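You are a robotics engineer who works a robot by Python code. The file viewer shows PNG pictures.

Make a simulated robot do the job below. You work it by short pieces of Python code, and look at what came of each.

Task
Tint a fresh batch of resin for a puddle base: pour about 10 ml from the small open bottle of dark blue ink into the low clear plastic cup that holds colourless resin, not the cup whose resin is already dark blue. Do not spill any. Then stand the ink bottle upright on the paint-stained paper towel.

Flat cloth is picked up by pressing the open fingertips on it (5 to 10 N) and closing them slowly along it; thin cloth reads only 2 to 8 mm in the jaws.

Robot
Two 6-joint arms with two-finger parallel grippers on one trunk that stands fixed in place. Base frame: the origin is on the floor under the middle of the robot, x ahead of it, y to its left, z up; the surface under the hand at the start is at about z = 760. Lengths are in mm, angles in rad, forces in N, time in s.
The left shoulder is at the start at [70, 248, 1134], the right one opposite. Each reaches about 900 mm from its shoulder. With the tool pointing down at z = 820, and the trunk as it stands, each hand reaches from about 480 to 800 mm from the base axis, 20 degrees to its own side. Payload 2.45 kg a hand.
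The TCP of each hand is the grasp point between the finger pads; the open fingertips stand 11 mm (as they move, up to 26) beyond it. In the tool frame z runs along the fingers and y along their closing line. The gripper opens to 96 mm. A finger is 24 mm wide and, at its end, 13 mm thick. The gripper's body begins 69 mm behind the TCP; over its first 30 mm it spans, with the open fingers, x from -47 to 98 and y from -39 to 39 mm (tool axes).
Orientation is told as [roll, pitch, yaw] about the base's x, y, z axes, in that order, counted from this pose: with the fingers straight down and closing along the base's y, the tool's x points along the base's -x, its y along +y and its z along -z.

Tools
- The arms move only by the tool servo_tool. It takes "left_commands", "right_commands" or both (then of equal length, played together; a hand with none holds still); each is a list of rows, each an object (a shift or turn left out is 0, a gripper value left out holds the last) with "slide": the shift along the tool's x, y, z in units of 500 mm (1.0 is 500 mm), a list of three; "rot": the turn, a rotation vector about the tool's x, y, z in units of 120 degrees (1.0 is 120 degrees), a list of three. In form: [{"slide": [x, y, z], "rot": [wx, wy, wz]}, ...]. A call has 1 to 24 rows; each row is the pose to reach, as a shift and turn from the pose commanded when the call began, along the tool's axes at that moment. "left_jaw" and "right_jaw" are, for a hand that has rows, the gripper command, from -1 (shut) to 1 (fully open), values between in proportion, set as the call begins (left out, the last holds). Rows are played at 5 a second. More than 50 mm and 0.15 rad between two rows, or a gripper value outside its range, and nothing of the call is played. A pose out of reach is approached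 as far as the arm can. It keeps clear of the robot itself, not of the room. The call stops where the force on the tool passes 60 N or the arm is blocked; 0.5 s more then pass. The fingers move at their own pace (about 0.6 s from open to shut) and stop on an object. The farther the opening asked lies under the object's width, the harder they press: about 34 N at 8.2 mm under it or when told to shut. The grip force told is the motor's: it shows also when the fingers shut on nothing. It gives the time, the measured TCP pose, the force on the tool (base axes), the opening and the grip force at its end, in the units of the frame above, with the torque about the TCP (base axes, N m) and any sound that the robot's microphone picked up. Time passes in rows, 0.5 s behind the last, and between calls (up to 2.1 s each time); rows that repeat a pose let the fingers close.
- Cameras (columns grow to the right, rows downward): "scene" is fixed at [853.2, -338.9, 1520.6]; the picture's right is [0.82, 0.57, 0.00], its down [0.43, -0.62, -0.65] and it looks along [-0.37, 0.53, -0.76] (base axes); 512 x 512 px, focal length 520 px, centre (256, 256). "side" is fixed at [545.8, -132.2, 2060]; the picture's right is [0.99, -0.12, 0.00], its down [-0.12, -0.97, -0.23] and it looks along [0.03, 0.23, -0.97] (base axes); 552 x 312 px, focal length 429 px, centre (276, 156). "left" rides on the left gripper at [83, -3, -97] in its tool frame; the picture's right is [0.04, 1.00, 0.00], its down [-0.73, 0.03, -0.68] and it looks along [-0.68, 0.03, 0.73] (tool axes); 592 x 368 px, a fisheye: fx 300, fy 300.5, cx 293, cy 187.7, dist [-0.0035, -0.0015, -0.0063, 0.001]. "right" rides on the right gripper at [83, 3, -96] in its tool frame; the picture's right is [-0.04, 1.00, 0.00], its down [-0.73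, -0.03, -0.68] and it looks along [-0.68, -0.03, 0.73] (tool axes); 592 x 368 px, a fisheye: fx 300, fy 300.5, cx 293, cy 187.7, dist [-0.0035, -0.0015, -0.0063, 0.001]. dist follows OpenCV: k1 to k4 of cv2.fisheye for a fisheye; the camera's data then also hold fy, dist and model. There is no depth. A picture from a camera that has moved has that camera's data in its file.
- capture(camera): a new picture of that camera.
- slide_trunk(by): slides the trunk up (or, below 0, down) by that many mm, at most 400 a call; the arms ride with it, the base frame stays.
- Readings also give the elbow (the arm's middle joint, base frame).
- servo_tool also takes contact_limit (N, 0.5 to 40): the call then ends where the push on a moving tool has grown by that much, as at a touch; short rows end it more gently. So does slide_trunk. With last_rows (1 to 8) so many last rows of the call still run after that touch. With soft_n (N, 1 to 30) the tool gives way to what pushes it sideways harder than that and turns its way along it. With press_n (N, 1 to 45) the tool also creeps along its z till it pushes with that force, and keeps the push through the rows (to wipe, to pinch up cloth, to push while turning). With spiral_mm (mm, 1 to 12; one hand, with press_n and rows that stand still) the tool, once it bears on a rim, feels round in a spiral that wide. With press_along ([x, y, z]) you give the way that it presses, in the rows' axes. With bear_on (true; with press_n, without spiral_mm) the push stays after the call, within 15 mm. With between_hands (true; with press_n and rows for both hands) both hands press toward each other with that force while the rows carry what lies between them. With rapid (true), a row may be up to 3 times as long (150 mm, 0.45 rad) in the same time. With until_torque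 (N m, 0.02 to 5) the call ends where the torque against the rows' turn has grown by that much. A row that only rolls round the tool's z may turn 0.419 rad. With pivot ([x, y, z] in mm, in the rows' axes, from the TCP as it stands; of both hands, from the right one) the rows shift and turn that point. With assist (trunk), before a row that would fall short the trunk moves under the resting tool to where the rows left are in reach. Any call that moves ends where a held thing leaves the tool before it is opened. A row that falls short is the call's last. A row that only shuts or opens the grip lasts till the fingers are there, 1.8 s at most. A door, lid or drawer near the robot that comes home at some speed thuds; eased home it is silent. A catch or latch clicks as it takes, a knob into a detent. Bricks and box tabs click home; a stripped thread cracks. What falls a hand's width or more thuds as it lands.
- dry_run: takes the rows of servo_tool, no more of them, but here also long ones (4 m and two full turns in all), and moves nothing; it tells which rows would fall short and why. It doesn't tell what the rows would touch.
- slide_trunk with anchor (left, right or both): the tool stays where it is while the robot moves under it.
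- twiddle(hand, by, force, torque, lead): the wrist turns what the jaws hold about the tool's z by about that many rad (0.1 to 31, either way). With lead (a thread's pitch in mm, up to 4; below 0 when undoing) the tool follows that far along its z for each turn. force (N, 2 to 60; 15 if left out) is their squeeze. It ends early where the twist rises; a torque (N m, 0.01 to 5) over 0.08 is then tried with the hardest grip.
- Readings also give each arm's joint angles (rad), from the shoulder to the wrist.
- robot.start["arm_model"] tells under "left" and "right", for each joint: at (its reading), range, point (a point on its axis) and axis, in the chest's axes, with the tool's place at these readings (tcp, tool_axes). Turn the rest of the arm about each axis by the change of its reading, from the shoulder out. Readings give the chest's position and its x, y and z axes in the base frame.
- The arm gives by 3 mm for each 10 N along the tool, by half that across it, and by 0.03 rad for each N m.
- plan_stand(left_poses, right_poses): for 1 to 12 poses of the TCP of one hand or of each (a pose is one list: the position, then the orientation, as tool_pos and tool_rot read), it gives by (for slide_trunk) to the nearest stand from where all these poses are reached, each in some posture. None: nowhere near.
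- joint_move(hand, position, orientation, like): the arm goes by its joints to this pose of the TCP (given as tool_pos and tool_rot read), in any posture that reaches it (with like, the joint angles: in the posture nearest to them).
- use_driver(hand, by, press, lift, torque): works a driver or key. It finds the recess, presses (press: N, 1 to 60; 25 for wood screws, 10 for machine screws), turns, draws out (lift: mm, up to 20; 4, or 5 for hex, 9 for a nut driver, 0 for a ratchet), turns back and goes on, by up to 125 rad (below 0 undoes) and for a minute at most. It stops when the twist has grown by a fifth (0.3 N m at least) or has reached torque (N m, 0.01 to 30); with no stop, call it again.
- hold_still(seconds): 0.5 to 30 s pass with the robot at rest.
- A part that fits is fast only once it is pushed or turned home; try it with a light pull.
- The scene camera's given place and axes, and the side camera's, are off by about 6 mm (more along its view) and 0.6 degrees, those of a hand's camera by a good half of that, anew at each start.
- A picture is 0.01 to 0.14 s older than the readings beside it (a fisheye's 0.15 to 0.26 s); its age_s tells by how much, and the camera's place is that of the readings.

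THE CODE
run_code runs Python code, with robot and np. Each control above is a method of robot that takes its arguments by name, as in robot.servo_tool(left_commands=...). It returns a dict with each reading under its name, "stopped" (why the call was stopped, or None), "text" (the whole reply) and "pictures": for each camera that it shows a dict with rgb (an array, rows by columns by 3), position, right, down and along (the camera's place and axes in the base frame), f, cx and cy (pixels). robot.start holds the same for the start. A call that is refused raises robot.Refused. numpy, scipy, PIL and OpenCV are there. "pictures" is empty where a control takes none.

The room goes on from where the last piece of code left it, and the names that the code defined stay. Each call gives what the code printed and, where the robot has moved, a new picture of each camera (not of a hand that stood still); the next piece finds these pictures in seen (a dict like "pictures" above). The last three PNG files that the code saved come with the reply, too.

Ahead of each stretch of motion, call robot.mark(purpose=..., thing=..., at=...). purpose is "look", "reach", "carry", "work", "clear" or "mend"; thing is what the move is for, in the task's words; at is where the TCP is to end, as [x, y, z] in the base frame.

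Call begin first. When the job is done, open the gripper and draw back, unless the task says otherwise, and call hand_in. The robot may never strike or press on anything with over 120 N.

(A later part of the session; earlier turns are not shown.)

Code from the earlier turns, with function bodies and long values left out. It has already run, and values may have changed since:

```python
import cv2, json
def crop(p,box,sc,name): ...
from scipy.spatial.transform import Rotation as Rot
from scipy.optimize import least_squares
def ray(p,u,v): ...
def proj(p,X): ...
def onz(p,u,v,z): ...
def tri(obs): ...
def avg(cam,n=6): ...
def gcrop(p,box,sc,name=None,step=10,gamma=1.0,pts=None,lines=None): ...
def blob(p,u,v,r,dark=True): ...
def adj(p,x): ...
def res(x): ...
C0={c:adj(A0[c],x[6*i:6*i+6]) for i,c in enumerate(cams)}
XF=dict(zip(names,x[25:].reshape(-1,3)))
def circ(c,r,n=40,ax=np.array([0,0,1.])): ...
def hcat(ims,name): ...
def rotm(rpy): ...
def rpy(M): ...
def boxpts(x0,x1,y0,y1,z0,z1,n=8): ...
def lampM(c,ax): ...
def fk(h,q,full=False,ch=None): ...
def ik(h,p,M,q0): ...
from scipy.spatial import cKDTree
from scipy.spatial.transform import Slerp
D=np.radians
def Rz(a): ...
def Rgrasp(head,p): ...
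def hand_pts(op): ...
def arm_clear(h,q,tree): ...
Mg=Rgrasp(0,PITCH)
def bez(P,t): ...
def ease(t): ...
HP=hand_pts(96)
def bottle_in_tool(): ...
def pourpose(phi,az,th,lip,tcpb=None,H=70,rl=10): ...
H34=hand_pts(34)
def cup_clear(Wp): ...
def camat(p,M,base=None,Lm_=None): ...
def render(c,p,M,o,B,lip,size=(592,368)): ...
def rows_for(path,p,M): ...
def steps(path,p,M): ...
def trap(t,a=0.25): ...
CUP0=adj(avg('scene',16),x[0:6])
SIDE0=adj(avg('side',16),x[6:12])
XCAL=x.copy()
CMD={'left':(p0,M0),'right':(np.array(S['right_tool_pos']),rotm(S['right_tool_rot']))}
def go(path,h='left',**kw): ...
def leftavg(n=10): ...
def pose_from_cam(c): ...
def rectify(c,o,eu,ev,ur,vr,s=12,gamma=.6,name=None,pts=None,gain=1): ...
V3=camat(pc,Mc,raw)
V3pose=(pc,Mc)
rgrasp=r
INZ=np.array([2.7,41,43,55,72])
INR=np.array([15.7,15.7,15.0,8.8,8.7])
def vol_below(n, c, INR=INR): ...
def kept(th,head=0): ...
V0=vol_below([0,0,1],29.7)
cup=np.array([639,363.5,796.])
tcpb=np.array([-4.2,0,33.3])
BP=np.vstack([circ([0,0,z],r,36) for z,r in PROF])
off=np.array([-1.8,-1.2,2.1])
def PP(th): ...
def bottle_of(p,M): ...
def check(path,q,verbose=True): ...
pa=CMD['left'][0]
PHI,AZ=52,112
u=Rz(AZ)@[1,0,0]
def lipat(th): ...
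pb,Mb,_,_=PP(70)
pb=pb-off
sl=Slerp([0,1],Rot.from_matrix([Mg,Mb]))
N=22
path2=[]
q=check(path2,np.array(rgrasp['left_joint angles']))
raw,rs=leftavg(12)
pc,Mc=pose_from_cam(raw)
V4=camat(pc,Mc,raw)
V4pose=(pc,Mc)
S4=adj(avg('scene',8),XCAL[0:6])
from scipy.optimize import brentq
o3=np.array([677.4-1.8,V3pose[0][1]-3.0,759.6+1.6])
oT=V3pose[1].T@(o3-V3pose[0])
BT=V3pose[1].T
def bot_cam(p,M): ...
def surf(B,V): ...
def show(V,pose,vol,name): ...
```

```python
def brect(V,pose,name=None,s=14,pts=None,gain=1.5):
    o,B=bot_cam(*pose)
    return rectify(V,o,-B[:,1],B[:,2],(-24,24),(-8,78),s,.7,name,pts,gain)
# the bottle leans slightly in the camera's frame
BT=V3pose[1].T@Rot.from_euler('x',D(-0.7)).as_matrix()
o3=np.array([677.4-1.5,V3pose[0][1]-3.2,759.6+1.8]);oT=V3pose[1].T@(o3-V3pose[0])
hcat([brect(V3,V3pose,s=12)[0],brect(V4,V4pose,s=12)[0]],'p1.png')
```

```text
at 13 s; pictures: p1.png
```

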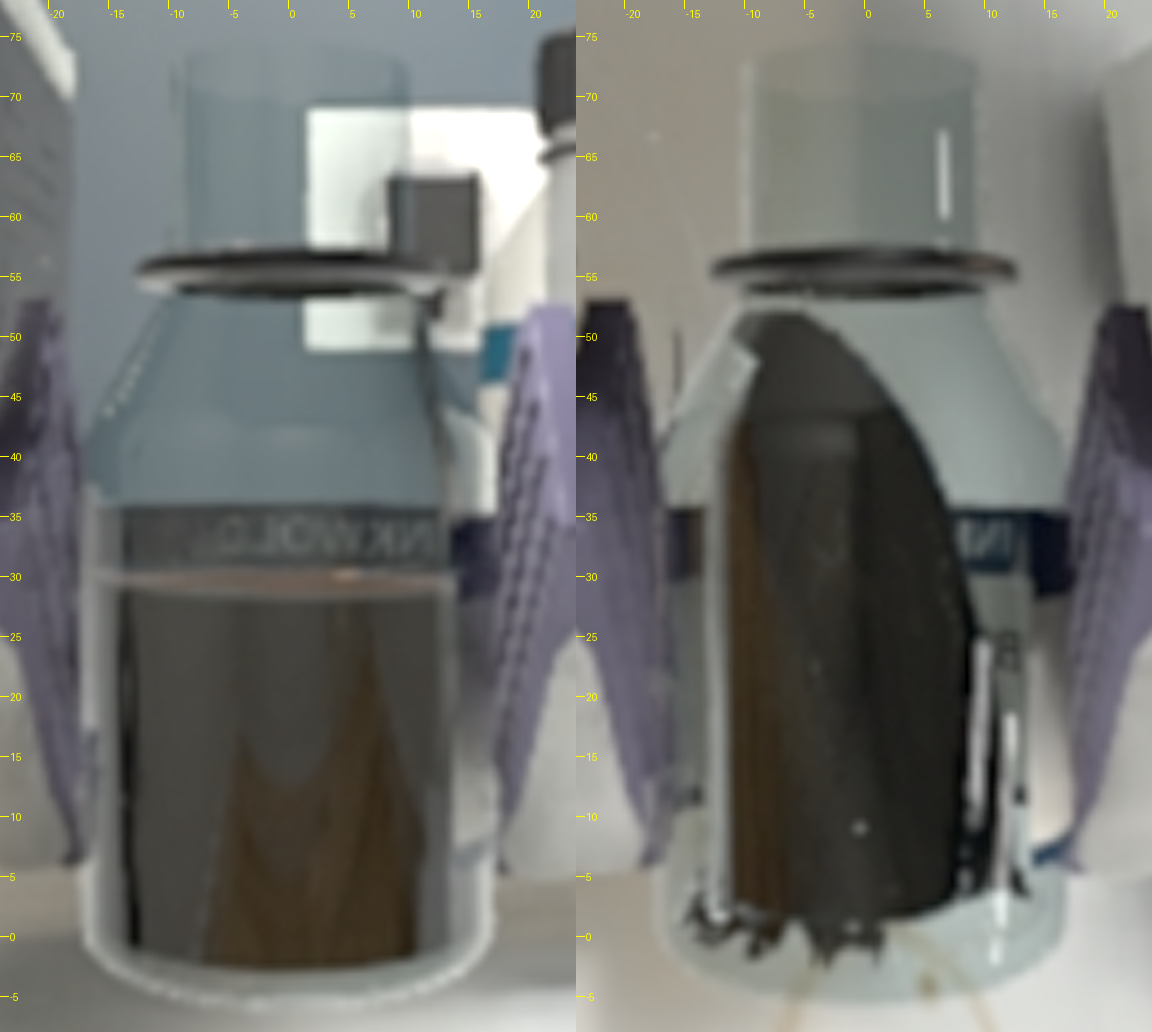

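```python
def level_from(V,pose,uz):
    o,B=bot_cam(*pose);c=B.T@(V['position']-o);n=B[2];out=[]
    for uu,z in uz:
        d=np.array([0,-uu,z])-c;d/=np.linalg.norm(d);t=np.linspace(100,160,3000);X=c+t[:,None]*d
        ins=np.hypot(X[:,0],X[:,1])<np.interp(X[:,2],INZ,INR)
        if not ins.any(): continue
        Xf=X[ins][-1];out.append((z,uu,n@Xf,vol_below(n,n@Xf),n@Xf-(n[2]*72-np.hypot(n[0],n[1])*INR[-1])))
    return np.array(out)
def edge(V,pose,zs,ur=(-9,12)):
    im,a=brect(V,pose,s=10);g=cv2.GaussianBlur(a.mean(2),(0,0),2);o=[]
    for z in zs:
        row=g[int(round((78-z)*10))];i0,i1=int((ur[0]+24)*10),int((ur[1]+24)*10);d=np.gradient(row)[i0:i1]
        o.append(((i0+d.argmax())/10-24,z))
    return o
print(level_from(V4,V4pose,edge(V4,V4pose,[27,29,37,38,39,40,42,44,46,48,50,51])))
```

```text
[[27.    9.3   9.32 18.44 -6.84]
 [29.    8.8   9.42 18.58 -6.74]
 [37.    6.7   9.88 19.28 -6.27]
 [38.    6.2   9.7  19.   -6.46]
 [39.    6.    9.85 19.23 -6.31]
 [40.    5.5   9.67 18.96 -6.48]
 [42.    4.5   9.61 18.87 -6.54]
 [44.    3.2   9.62 18.89 -6.53]
 [46.    1.7   9.59 18.84 -6.57]
 [48.    0.2   9.65 18.93 -6.5 ]
 [50.   -2.    9.34 18.47 -6.82]
 [51.   -3.6   9.02 17.98 -7.14]]
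at 13 s; pictures: none, as the robot has not moved
```

```python
off=pc-CMD['left'][0];print(off)
def tiltpath(ths): return [(PP(t)[0]-off,PP(t)[1]) for t in ths]
ths=[71,73,75,76.5,77.7,78.6,79.4,80.1,80.8,81.5,82.1,82.6,83]
path=tiltpath(ths)
d0=CMD['left'][0]-(PP(70)[0]-off)
path=[(p+d0*max(0,1-(i+1)/5),M) for i,(p,M) in enumerate(path)]
robot.mark(purpose='work',thing='pour about 10 ml of dark blue ink into the cup of colourless resin',at=PP(83)[0].tolist())
r=go(path)
E1=r['pictures']['left']
raw,rs=leftavg(8);pc,Mc=pose_from_cam(raw);print(pc,PP(83)[0])
V5=camat(pc,Mc,raw);V5pose=(pc,Mc)
hcat([gcrop(E1,(235,90,445,305),4,None,10,gamma=.6),gcrop(V5,(235,90,445,305),4,None,10,gamma=.6)],'p1.png')
```

```text
[-0.91  0.69  1.01]
time_s: 16.1
left_tool_pos: [651.8, 315.0, 833.9]
left_tool_rot: [-0.985, 0.348, 1.319]
left_wrist_force: [-0.2, 0.5, -0.5]
left_wrist_torque: [0.02, 0.04, 0.0]
left_opening: 32.7
left_finger_force: 17.8
left_joint angles: [1.981, 0.442, 0.0, 1.772, -0.922, 0.785, 2.019]
left_elbow: [396.9, 407.5, 1241.1]
right_tool_pos: [649.9, -79.1, 1006.2]
right_tool_rot: [-0.002, 0.003, 0.0]
right_wrist_force: [-0.6, 0.2, 0.1]
right_wrist_torque: [-0.03, -0.04, -0.04]
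right_opening: 95.8
right_finger_force: 0.1
right_joint angles: [2.271, -0.33, 0.0, 1.19, 0.239, -1.065, 0.14]
right_elbow: [364.9, -126.1, 1339.7]
left joints allow a turn about the tool's z of: [5.061, -0.873]
trunk travel left (down, up): [-619.0, 221.0]
chest position: [4.9, 1.5, 1133.8]
chest axes: [[1.0, 0.0, -0.0046], [0.0, 1.0, -0.0015], [0.0046, 0.0015, 1.0]]
Traceback (most recent call last):
  File "code24", line 10, in <module>
    E1=r['pictures']['left']
       ~~~~~~~~~~~~~^^^^^^^^
KeyError: 'left'
at 16 s; pictures: scene, left, side
```

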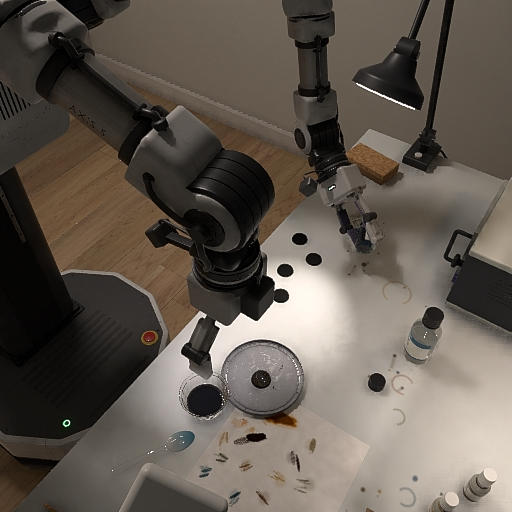

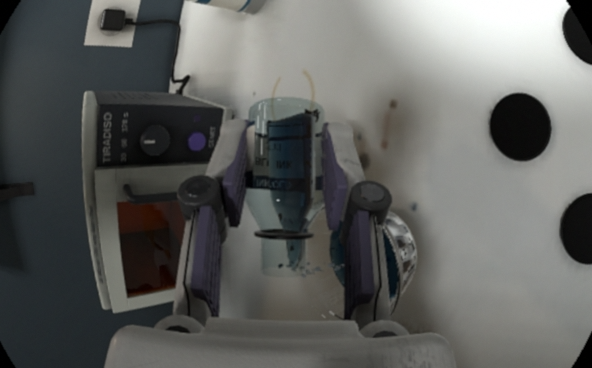

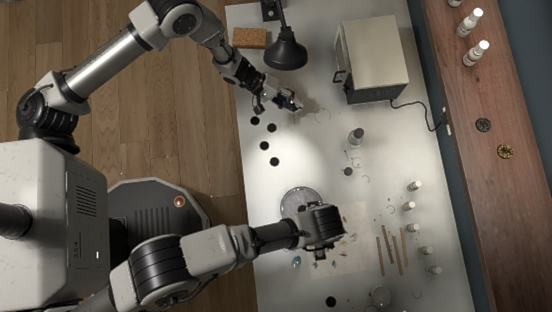

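```python
E1=seen['left']
raw,rs=leftavg(6);pc,Mc=pose_from_cam(raw);print(pc,PP(83)[0],rs[0]['taken'])
V5=camat(pc,Mc,raw);V5pose=(pc,Mc)
hcat([gcrop(E1,(235,90,445,325),4,None,10,gamma=.6),gcrop(V5,(235,90,445,325),4,None,10,gamma=.6,pts=proj(V5,circ(cup,37)))],'p1.png')
brect(V5,V5pose,'p2.png',s=12)
print(np.degrees(np.arccos(bot_cam(*V5pose)[1][2,2])))
print(level_from(V5,V5pose,edge(V5,V5pose,[10,15,20,27,37,38,39,40,42,44,46,48,50,51,60,63])))
```

```text
[653.35 316.48 834.28] [654.27 316.88 833.98] 
83.37487543264746
[[10.    6.8  -1.74 10.89 -1.41]
 [15.   10.1   3.23 19.24  3.56]
 [20.   10.    3.7  20.11  4.04]
 [27.    5.9  -0.64 12.57 -0.3 ]
 [37.    4.7  -0.71 12.44 -0.38]
 [38.    4.6  -0.69 12.48 -0.36]
 [39.    4.5  -0.67 12.51 -0.34]
 [40.    4.4  -0.65 12.54 -0.32]
 [42.    3.9  -0.68 12.49 -0.35]
 [44.    3.   -0.77 12.36 -0.43]
 [46.    2.1  -0.73 12.41 -0.4 ]
 [48.    1.2  -0.67 12.51 -0.34]
 [50.    0.8  -0.13 13.38  0.2 ]
 [51.    0.2  -0.22 13.24  0.12]
 [60.   -4.1  -0.99 12.01 -0.66]
 [63.   -5.   -0.98 12.03 -0.64]]
at 22 s; pictures: p1.png, p2.png
```

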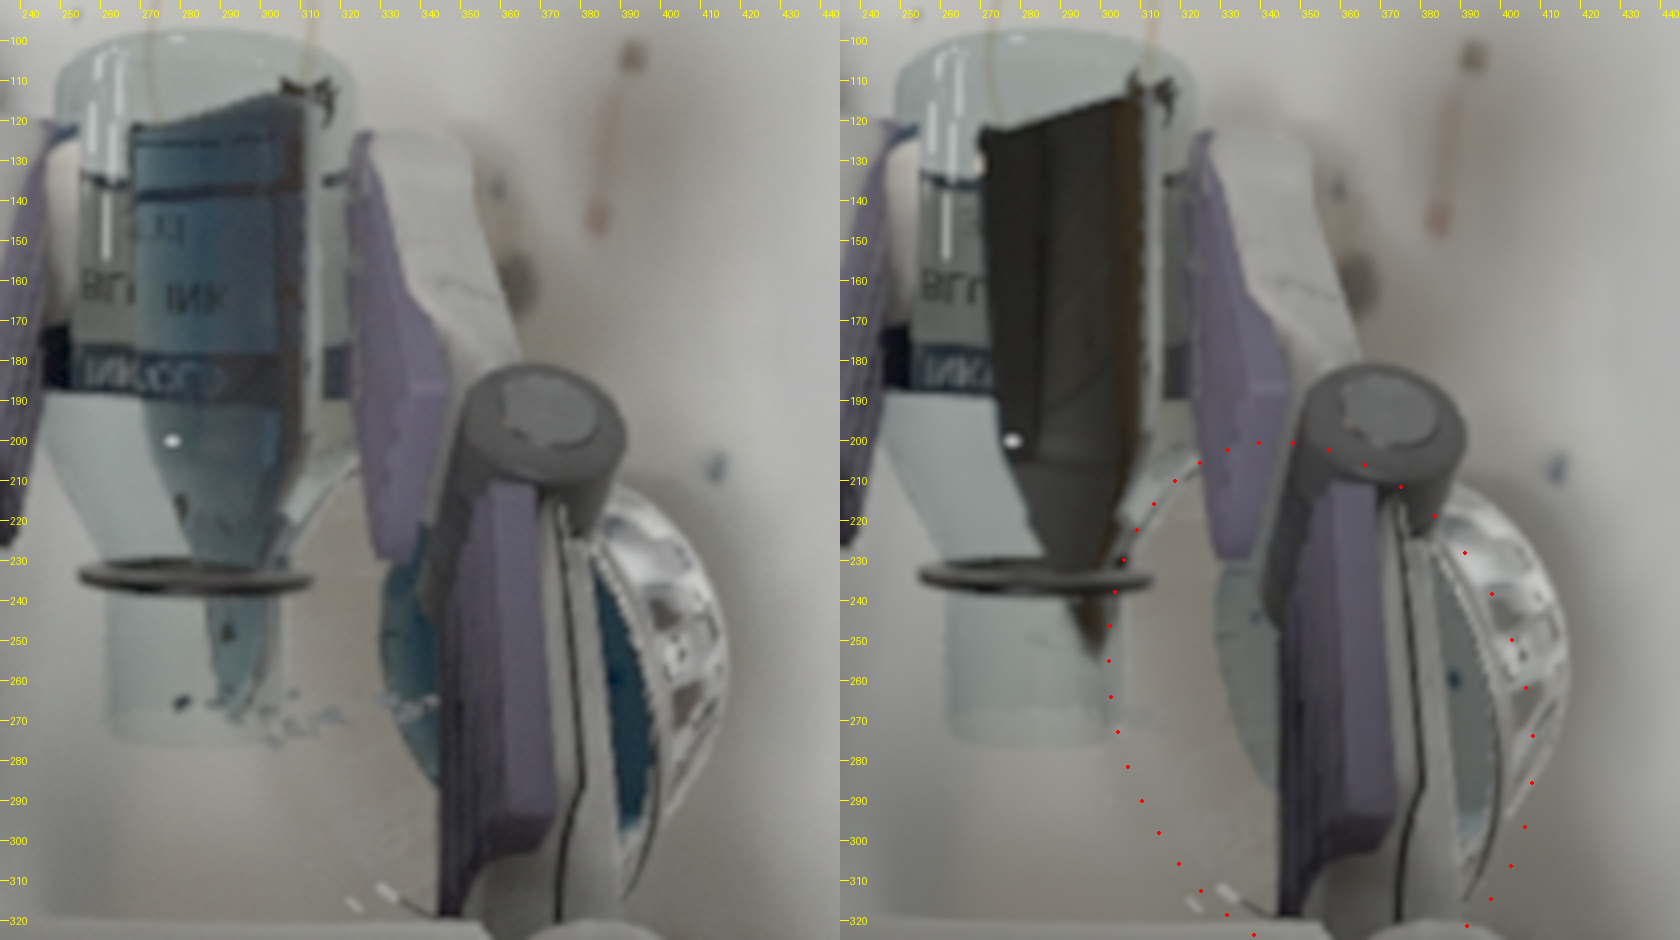

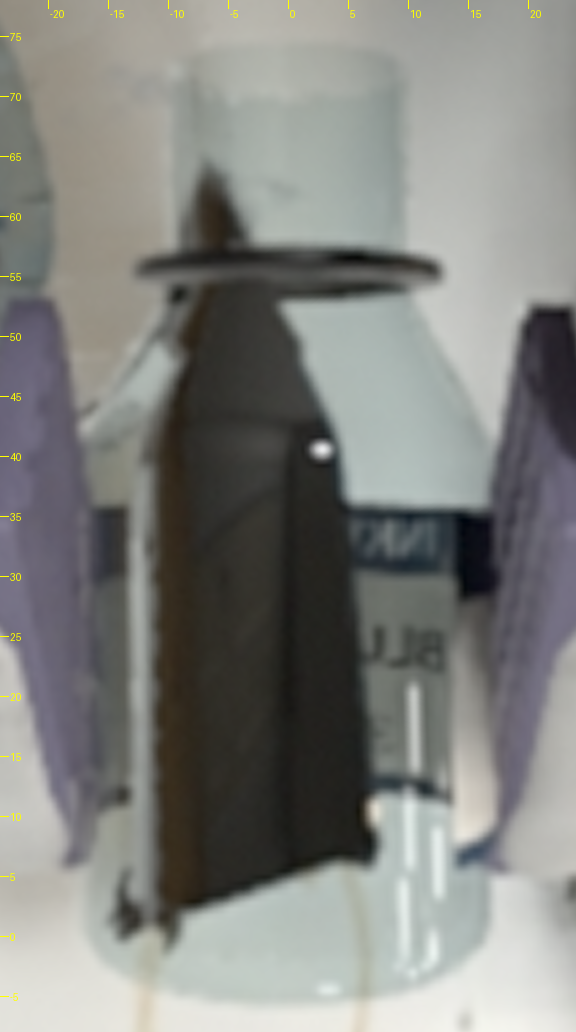

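```python
first=[q['pictures']['left'] for q in rs]
raw,rs=leftavg(8);pc,Mc=pose_from_cam(raw);print(pc)
V5=camat(pc,Mc,raw);V5pose=(pc,Mc)
hcat([gcrop(e,(235,90,445,325),2,None,0,gamma=.6) for e in (first[0],first[2],first[5],V5)],'p1.png')
print(level_from(V5,V5pose,edge(V5,V5pose,[27,29,37,38,39,40,42,44,46,48])))
S5=adj(avg('scene',6),XCAL[0:6]);R5=adj(avg('right',6),XCAL[18:24]);D5=adj(avg('side',6),XCAL[6:12])
hcat([gcrop(S5,(325,190,405,275),7,None,10,gamma=.6),gcrop(R5,(520,35,592,125),7,None,10,gamma=.6),gcrop(D5,(255,70,315,125),10,None,10,gamma=.6)],'p2.png')
```

```text
[653.35 316.48 834.28]
[[27.    5.9  -0.64 12.57 -0.3 ]
 [29.    5.5  -0.84 12.24 -0.51]
 [37.    4.7  -0.71 12.44 -0.38]
 [38.    4.5  -0.8  12.3  -0.47]
 [39.    4.4  -0.77 12.35 -0.44]
 [40.    4.4  -0.65 12.54 -0.32]
 [42.    3.8  -0.78 12.33 -0.45]
 [44.    2.9  -0.87 12.21 -0.53]
 [46.    2.   -0.82 12.27 -0.49]
 [48.    1.   -0.86 12.22 -0.52]]
at 22 s; pictures: p1.png, p2.png
```

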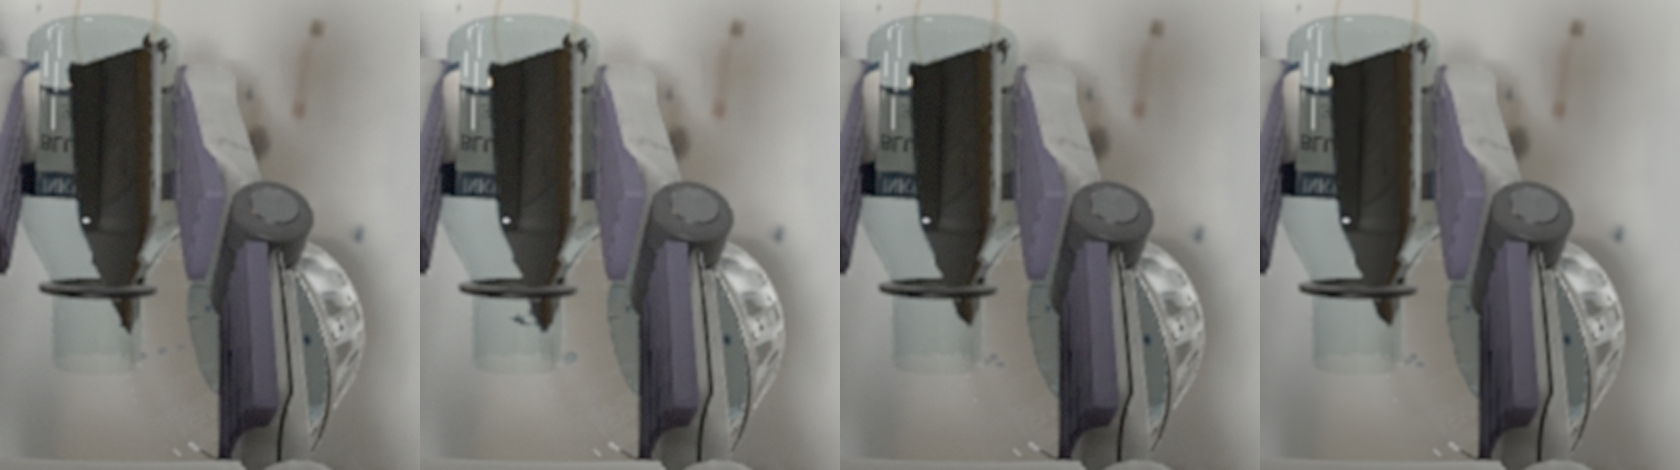

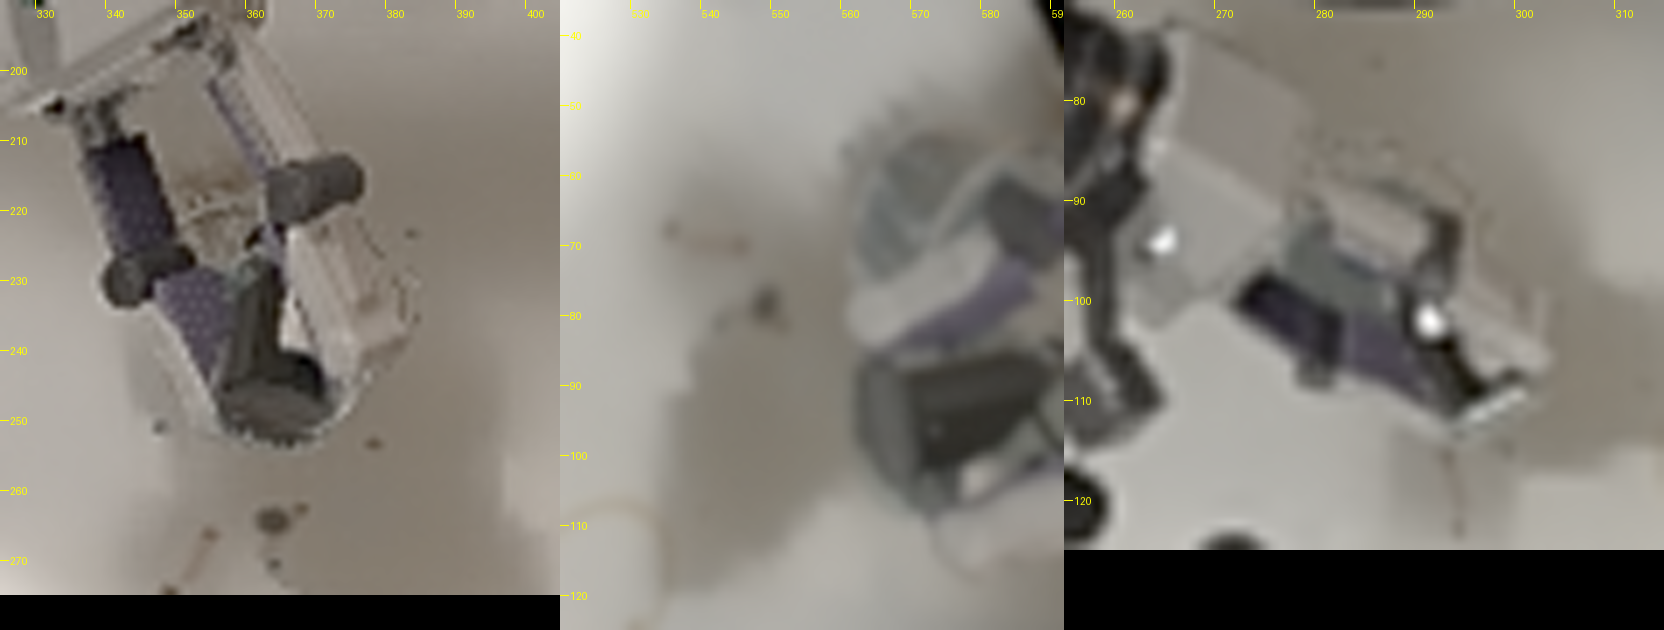

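```python
# table-plane views to match marks near the cup
def top(c,z=759.6,s=4,name=None,pts=None,ur=(-130,130),vr=(-130,70)): return rectify(c,[640,361,z],[1,0,0],[0,1,0],ur,vr,s,.7,name,pts)
hcat([top(C0['left'],s=3)[0],top(V5,s=3)[0]],'p1.png')
# resin edge before the pour, from the start pictures
def radial_edge(c,z,angs,r0,r1,ctr=(640,361),sign=1):
    g=cv2.GaussianBlur(c['f32'][...,0],(0,0),.6);out=[]
    for a in angs:
        rr=np.arange(r0,r1,.1);X=np.c_[ctr[0]+rr*np.cos(D(a)),ctr[1]+rr*np.sin(D(a)),np.full(len(rr),z)]
        uv=proj(c,X);from scipy.ndimage import map_coordinates,gaussian_filter1d
        v=map_coordinates(g,[uv[:,1]-.5,uv[:,0]-.5],order=3);d=gaussian_filter1d(v,4,order=1)*sign
        out.append(uv[d.argmax()])
    return np.array(out)
ed=[(C0['left'],radial_edge(C0['left'],772,range(-90,91,10),24,32)),(CUP0,radial_edge(CUP0,772,range(40,171,10),24,33)),(C0['right'],radial_edge(C0['right'],772,range(20,141,10),22,34)),(SIDE0,radial_edge(SIDE0,772,range(0,181,15),23,33))]
def f(x): return np.concatenate([[np.hypot(*(onz(c,u_,v_,x[2])[:2]-x[:2]))-x[3] for u_,v_ in e] for c,e in ed])
s_=least_squares(f,[640,361,772,28],loss='soft_l1',f_scale=.3);RES0=s_.x;print(RES0,np.std(s_.fun))
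gcrop(V5,(200,0,592,368),3,'p2.png',20,gamma=.8)
```

```text
[640.61 361.47 772.14  28.71] 0.6222856248862557
at 22 s; pictures: p1.png, p2.png
```

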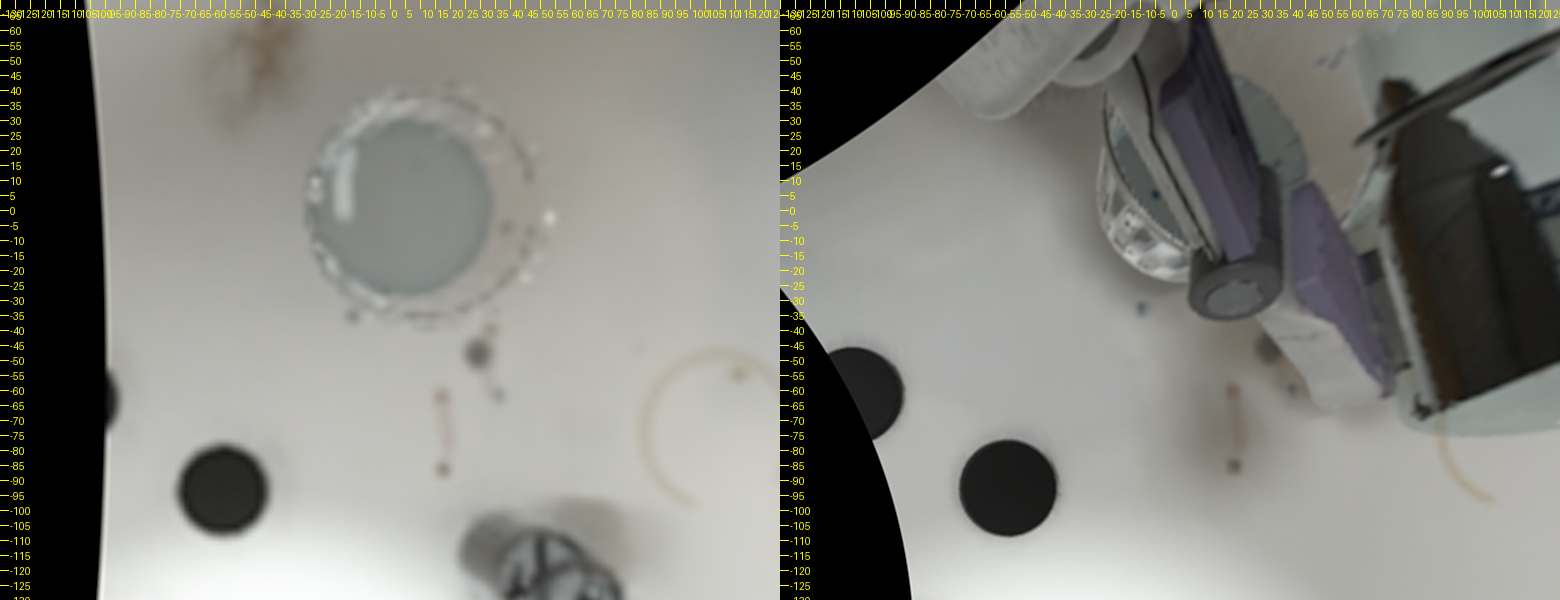

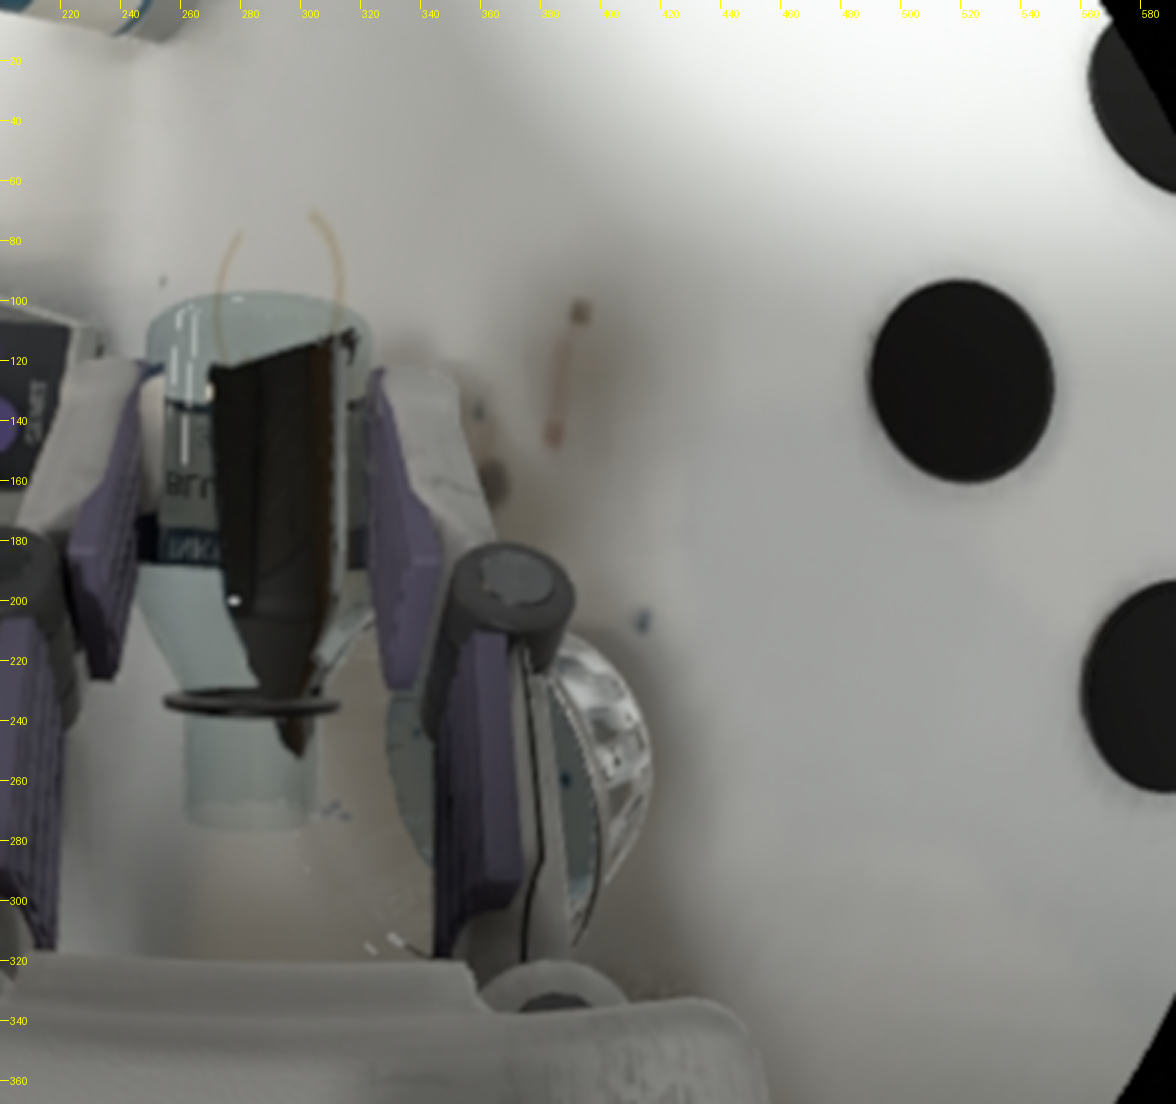

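```python
Lc=C0['left']
def w(u_,v_,r_=2): return onz(Lc,*blob(Lc,u_,v_,r_),759.6)
pts3=[XF['sp2'],XF['sp3'],w(*proj(Lc,[657,298.7,759.6])[0]),w(*proj(Lc,[676.3,299.3,759.6])[0]),onz(SIDE0,*blob(SIDE0,339.5,113.3,1.6),759.6)]
px=[blob(V5,414,207,5),blob(V5,393.5,104,5),blob(V5,384,145,4.5),blob(V5,359.5,136.5,3.5),blob(V5,254,93.5,2.5)]
def f(x):
    c=adj(V5,x);return np.r_[((proj(c,np.array(pts3))-px)/.5).ravel(),x[:3]/3,x[3:]/.007]
s_=least_squares(f,np.zeros(6));print(s_.x,s_.fun);V5c=adj(V5,s_.x)
g=cv2.GaussianBlur(V5['f32'][...,0],(0,0),.8)
for v_ in range(238,284,5):
    row=cv2.resize(g[v_:v_+1,324:344],None,fx=10,fy=1,interpolation=cv2.INTER_CUBIC)[0];row=row[:int(min(190,110+max(0,v_-260)*3.5))]
    u_=324+(np.gradient(row).argmin()+.5)/10
    z=brentq(lambda z:np.hypot(*(onz(V5c,u_,v_+.5,z)[:2]-RES0[:2]))-(RES0[3]+.19*(z-RES0[2])),765,785)
    print(v_,u_,round(z,2),round((z-RES0[2])*np.pi*29**2/1000,1))
```

```text
[-0.52 -1.   -4.24 -0.    0.    0.  ] [-0.07 -0.46 -0.51 -0.53 -0.54  0.63  1.44  0.45 -0.21 -0.09 -0.17 -0.33 -1.41 -0.45  0.3   0.33]
238 328.55 774.36 5.9
243 328.55 773.8 4.4
248 328.45 773.69 4.1
253 329.45 773.08 2.5
258 329.55 773.49 3.6
263 331.55 772.8 1.7
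268 332.55 773.17 2.7
273 333.55 773.85 4.5
278 336.55 773.49 3.6
283 338.55 774.18 5.4
at 22 s; pictures: none, as the robot has not moved
```

```python
robot.mark(purpose='work',thing='pour about 10 ml of dark blue ink into the cup of colourless resin',at=PP(85.8)[0].tolist())
r=go(tiltpath([83.4,84,84.6,85.2,85.6,85.8]))
rs=[robot.capture(camera='left') for _ in range(8)]
for q_ in rs:
    p_=dict(q_['pictures']['left']);p_['f32']=p_['rgb'].astype(np.float32);ps=pose_from_cam(p_);V=camat(*ps,p_)
    print(round(np.degrees(np.arccos(bot_cam(*ps)[1][2,2])),2),np.median(level_from(V,ps,edge(V,ps,[37,38,39,40,42,44,46],(-9,9)))[:,3:],0))
V6,V6pose=V,ps
hcat([gcrop(rs[i]['pictures']['left'],(235,90,445,325),3,None,0,gamma=.6) for i in (0,3,7)],'p1.png')
```

```text
time_s: 23.2
left_tool_pos: [653.1, 316.1, 834.8]
left_tool_rot: [-1.015, 0.388, 1.308]
left_wrist_force: [-0.1, 0.0, 0.5]
left_wrist_torque: [-0.02, -0.01, -0.03]
left_opening: 32.7
left_finger_force: 17.2
left_joint angles: [1.967, 0.454, 0.0, 1.759, -0.958, 0.826, 2.063]
left_elbow: [395.0, 412.2, 1234.2]
right_tool_pos: [649.9, -79.1, 1006.2]
right_tool_rot: [-0.002, 0.003, 0.0]
right_wrist_force: [-1.2, 0.0, -0.6]
right_wrist_torque: [0.0, 0.0, -0.02]
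right_opening: 95.8
right_finger_force: 0.0
right_joint angles: [2.271, -0.33, 0.0, 1.19, 0.239, -1.065, 0.14]
right_elbow: [364.9, -126.1, 1339.7]
left joints allow a turn about the tool's z of: [5.061, -0.873]
trunk travel left (down, up): [-619.0, 221.0]
chest position: [5.0, 1.5, 1133.8]
chest axes: [[1.0, 0.0, -0.0046], [0.0, 1.0, -0.0015], [0.0046, 0.0015, 1.0]]
86.03 [10.86  0.6 ]
86.02 [ 9.85 -0.05]
86.02 [ 8.98 -0.65]
86.02 [ 8.98 -0.65]
86.02 [ 8.52 -0.98]
86.02 [ 8.66 -0.88]
86.02 [ 8.33 -1.12]
86.02 [ 8.17 -1.24]
at 28 s; pictures: scene, side, p1.png
```

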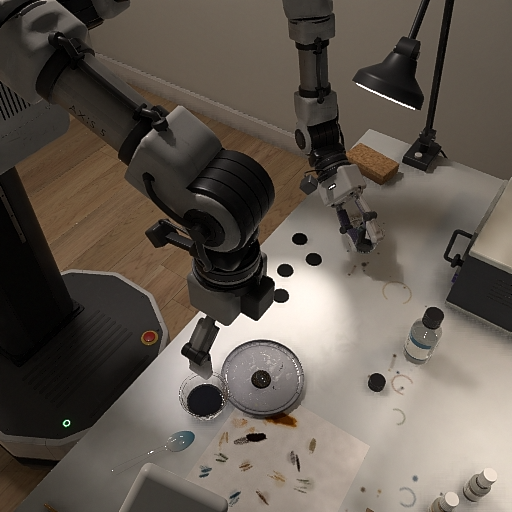

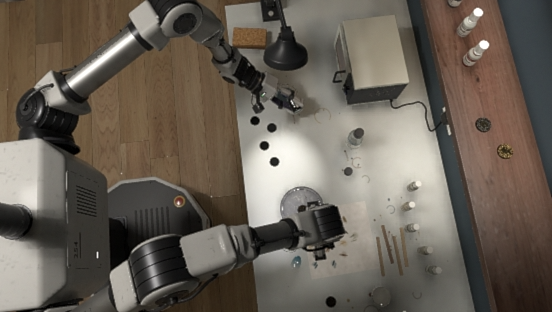

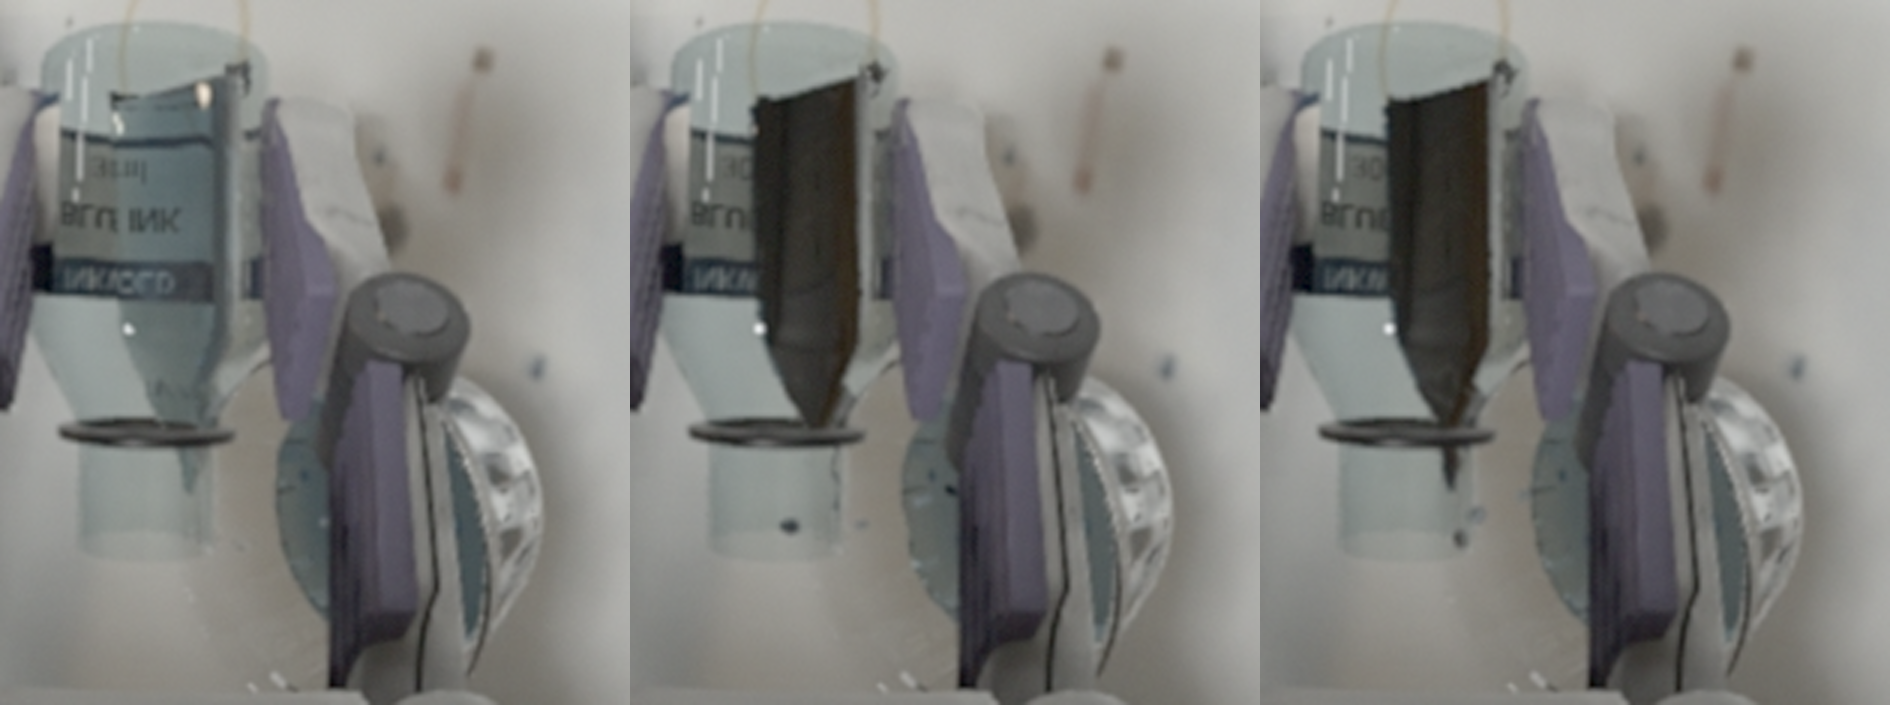

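```python
pathA=tiltpath([84,81,77.5,74,70])
pb,Mb=pathA[-1];pe=np.array([668,245,838.])
sl=Slerp([0,1],Rot.from_matrix([Mb,Mg]));N=16;pathB=[]
def decel(t,a=.3):
    v=1/(1-a/2);return v*t if t<1-a else 1-v*(1-t)**2/(2*a)
for t in np.arange(1,N+1)/N:
    pathB.append((bez([pb,pb+[-5,-10,16],pe+[-8,25,8],pe],decel(t)),sl(decel(t)).as_matrix()))
path=pathA+pathB
mc=min(cup_clear(np.vstack([p+off+H34@M.T,bottle_of(p+off,M)[0]+BP@bottle_of(p+off,M)[1].T])) for p,M in path)
print(steps(path,*CMD['left']),mc);assert mc>5
robot.mark(purpose='work',thing='end the pour: tip the ink bottle back upright',at=(pe+off).tolist())
r=go(path)
raw,rs=leftavg(3)
raw,rs=leftavg(6);pc,Mc=pose_from_cam(raw);V7=camat(pc,Mc,raw);V7pose=(pc,Mc)
hcat([brect(V3,V3pose,s=12)[0],brect(V7,V7pose,s=12)[0]],'p1.png')
```

```text
(np.float64(6.576453610997108), 0.11502067450066537) 6.423442231616294
time_s: 32.9
left_tool_pos: [667.4, 244.3, 838.7]
left_tool_rot: [-0.007, -0.782, 0.008]
left_wrist_force: [-0.9, -0.2, -0.5]
left_wrist_torque: [-0.01, -0.03, 0.01]
left_opening: 32.7
left_finger_force: 18.4
left_joint angles: [2.063, -0.016, 0.0, 1.836, 0.005, 0.56, 0.014]
left_elbow: [416.6, 241.3, 1282.4]
right_tool_pos: [649.8, -79.4, 1006.1]
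right_tool_rot: [-0.002, 0.003, 0.0]
right_wrist_force: [0.2, 0.9, 0.7]
right_wrist_torque: [-0.02, 0.01, -0.01]
right_opening: 95.8
right_finger_force: 0.1
right_joint angles: [2.272, -0.33, 0.0, 1.189, 0.239, -1.065, 0.14]
right_elbow: [360.4, -125.5, 1340.3]
left joints allow a turn about the tool's z of: [2.967, -2.967]
trunk travel left (down, up): [-619.0, 221.0]
chest position: [5.5, -0.5, 1133.9]
chest axes: [[1.0, 0.0, -0.0047], [0.0, 1.0, -0.0007], [0.0047, 0.0007, 1.0]]
at 33 s; pictures: scene, left, side, p1.png
```

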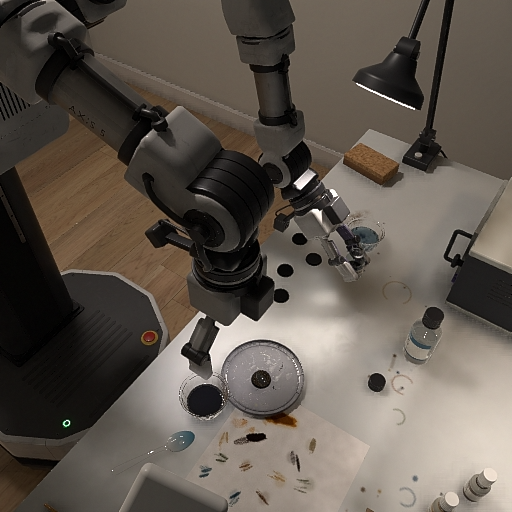

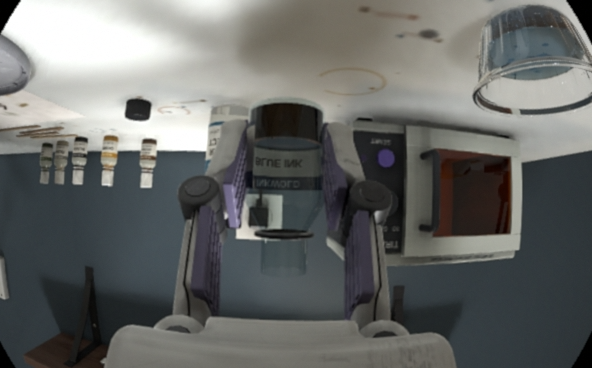

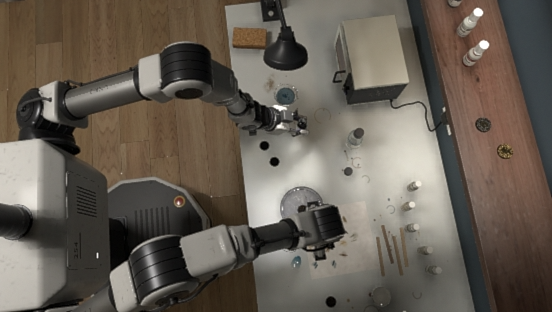

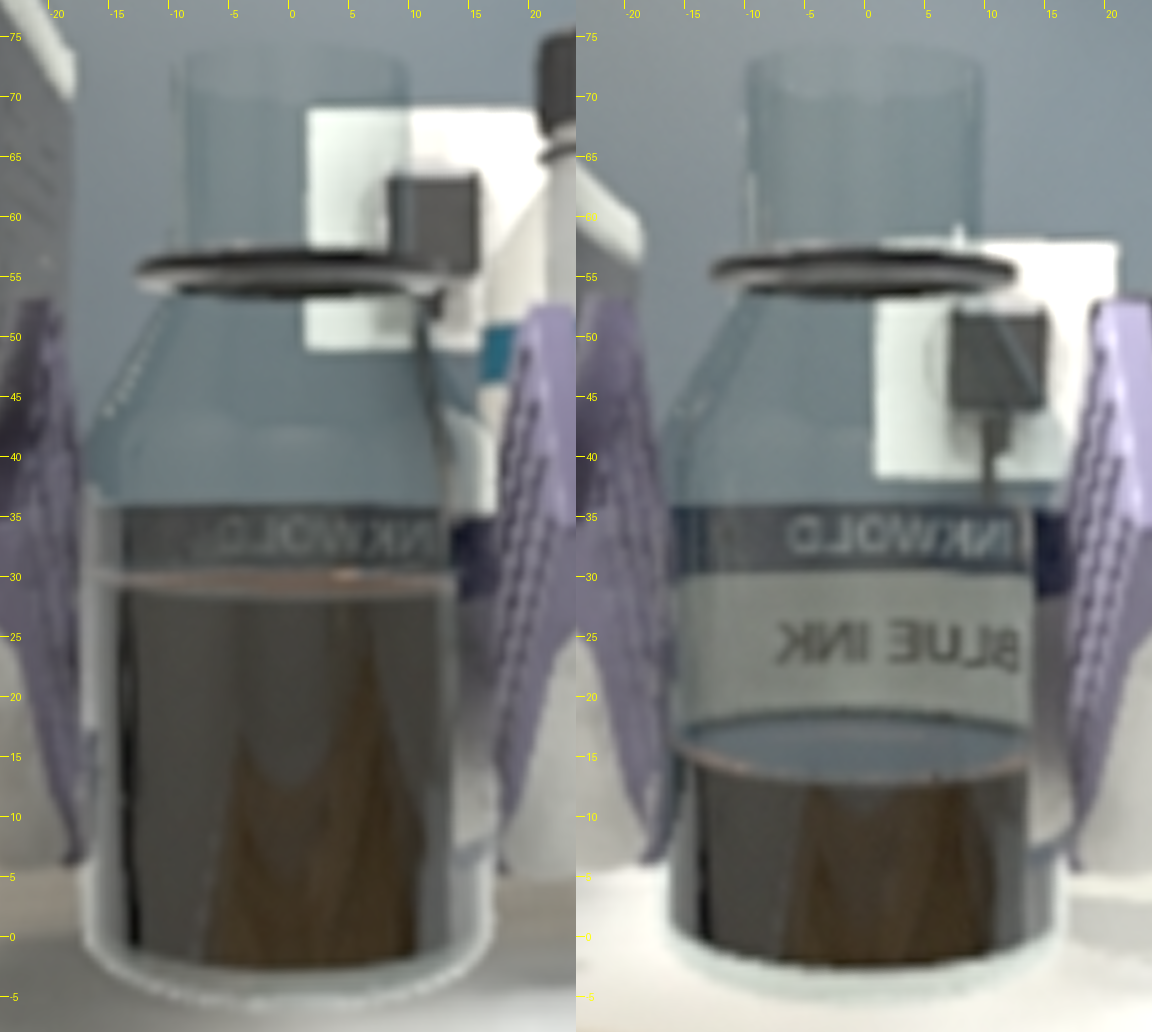

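```python
S7=adj(avg('scene',8),XCAL[0:6]);D7=adj(avg('side',8),XCAL[6:12])
hcat([gcrop(CUP0,(330,195,400,275),8,None,10,gamma=.7),gcrop(S7,(330,195,400,275),8,None,10,gamma=.7),gcrop(SIDE0,(265,72,310,120),10,None,10,gamma=.7),gcrop(D7,(265,72,310,120),10,None,10,gamma=.7)],'p1.png')
pr,Mr=np.array(r['right_tool_pos']),rotm(r['right_tool_rot'])
qr=ik('right',pr,Mr,r['right_joint angles'])[0];ptr=fk('right',qr,True)[2]
RH=np.vstack([pr+HP@Mr.T]+[circ(c,58,16,ptr[5]-ptr[4]) for c in np.linspace(ptr[3],ptr[5],12)]);RT=cKDTree(RH)
OBS=np.vstack([circ([644,3.6,z],rr,60) for z,rr in [(772,66),(772,45),(772,20),(772,2)]]+[circ([595,-84,z],38,60) for z in (780,797)]
   +[circ([830,188,z],24,30) for z in range(760,885,10)]+[circ([799,97,773],13,20)]);OT=cKDTree(OBS)
ql=np.array(r['left_joint angles'])
def placepose(x,y,hd,dz=0): return np.array([x,y,760+dz])+Rz(hd)@tcpb,Rgrasp(hd,45)
for x_,y_ in ((790,-50),(780,-55),(770,-60),(795,-60),(750,-90)):
  for hd in (-30,-45,-60,-75):
    out=[]
    for dz in (0,25):
        p,M=placepose(x_,y_,hd,dz);q,e=ik('left',p,M,[1.6,-.3,0,1.1,-1,.4,.8]);Wp=p+hand_pts(60)@M.T
        out.append((round(e,1),round(RT.query(Wp)[0].min()),round(arm_clear('left',q,RT)[0]),round(OT.query(Wp)[0].min())))
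    print(x_,y_,hd,q,out)
```

```text
790 -50 -30 [ 1.69 -0.38  0.    0.84 -1.99  0.15  1.92] [(np.float64(0.0), 72, 4, 14), (np.float64(0.0), 50, -6, 39)]
790 -50 -45 [ 1.64 -0.31  0.    0.72 -2.04  0.39  1.74] [(np.float64(0.0), 80, 32, 14), (np.float64(0.0), 61, 24, 39)]
790 -50 -60 [ 1.47 -0.25  0.    0.33 -2.31  0.72  1.81] [(np.float64(3.7), 97, 58, 25), (np.float64(0.0), 82, 51, 44)]
790 -50 -75 [ 1.4  -0.22  0.    0.18 -2.33  0.91  1.66] [(np.float64(26.6), 119, 72, 22), (np.float64(21.6), 107, 67, 42)]
780 -55 -30 [ 1.72 -0.39  0.    0.9  -1.73  0.14  1.68] [(np.float64(0.0), 67, 1, 14), (np.float64(0.0), 45, -11, 39)]
780 -55 -45 [ 1.67 -0.33  0.    0.8  -1.92  0.37  1.63] [(np.float64(0.0), 75, 27, 14), (np.float64(0.0), 53, 19, 39)]
780 -55 -60 [ 1.55 -0.27  0.    0.53 -2.18  0.65  1.68] [(np.float64(0.0), 90, 52, 17), (np.float64(0.0), 73, 44, 40)]
780 -55 -75 [ 1.4  -0.23  0.    0.18 -2.33  0.92  1.66] [(np.float64(20.3), 110, 68, 31), (np.float64(15.3), 97, 62, 47)]
770 -60 -30 [ 1.74 -0.4   0.    0.95 -1.53  0.15  1.49] [(np.float64(1.0), 64, 0, 14), (np.float64(4.7), 40, -10, 39)]
770 -60 -45 [ 1.7  -0.34  0.    0.87 -1.8   0.35  1.52] [(np.float64(0.0), 70, 21, 14), (np.float64(0.0), 47, 13, 39)]
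770 -60 -60 [ 1.61 -0.28  0.    0.64 -2.09  0.61  1.59] [(np.float64(0.0), 83, 46, 14), (np.float64(0.0), 65, 38, 39)]
770 -60 -75 [ 1.4  -0.24  0.    0.18 -2.34  0.94  1.67] [(np.float64(14.0), 102, 63, 32), (np.float64(9.0), 87, 58, 52)]
795 -60 -30 [ 1.66 -0.38  0.    0.76 -2.29  0.16  2.22] [(np.float64(0.0), 74, -4, 14), (np.float64(0.0), 52, -15, 39)]
795 -60 -45 [ 1.6  -0.32  0.    0.63 -2.17  0.41  1.88] [(np.float64(0.0), 80, 25, 14), (np.float64(0.0), 61, 15, 39)]
795 -60 -60 [ 1.4  -0.26  0.    0.18 -2.4   0.76  1.91] [(np.float64(9.4), 96, 50, 23), (np.float64(4.1), 80, 44, 43)]
795 -60 -75 [ 1.4  -0.24  0.    0.18 -2.33  0.88  1.67] [(np.float64(31.9), 118, 64, 21), (np.float64(26.9), 105, 59, 41)]
750 -90 -30 [ 1.72 -0.4   0.    0.93 -1.58  0.24  1.54] [(np.float64(25.6), 61, 1, 14), (np.float64(29.4), 37, -10, 23)]
750 -90 -45 [ 1.73 -0.4   0.    0.93 -1.67  0.33  1.44] [(np.float64(0.0), 62, -1, 14), (np.float64(2.3), 38, -12, 39)]
750 -90 -60 [ 1.66 -0.34  0.    0.75 -1.98  0.55  1.51] [(np.float64(0.0), 68, 17, 14), (np.float64(0.0), 45, 8, 39)]
750 -90 -75 [ 1.4  -0.28  0.    0.18 -2.35  0.93  1.71] [(np.float64(5.8), 79, 37, 14), (np.float64(0.8), 60, 30, 39)]
at 33 s; pictures: none, as the robot has not moved
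```

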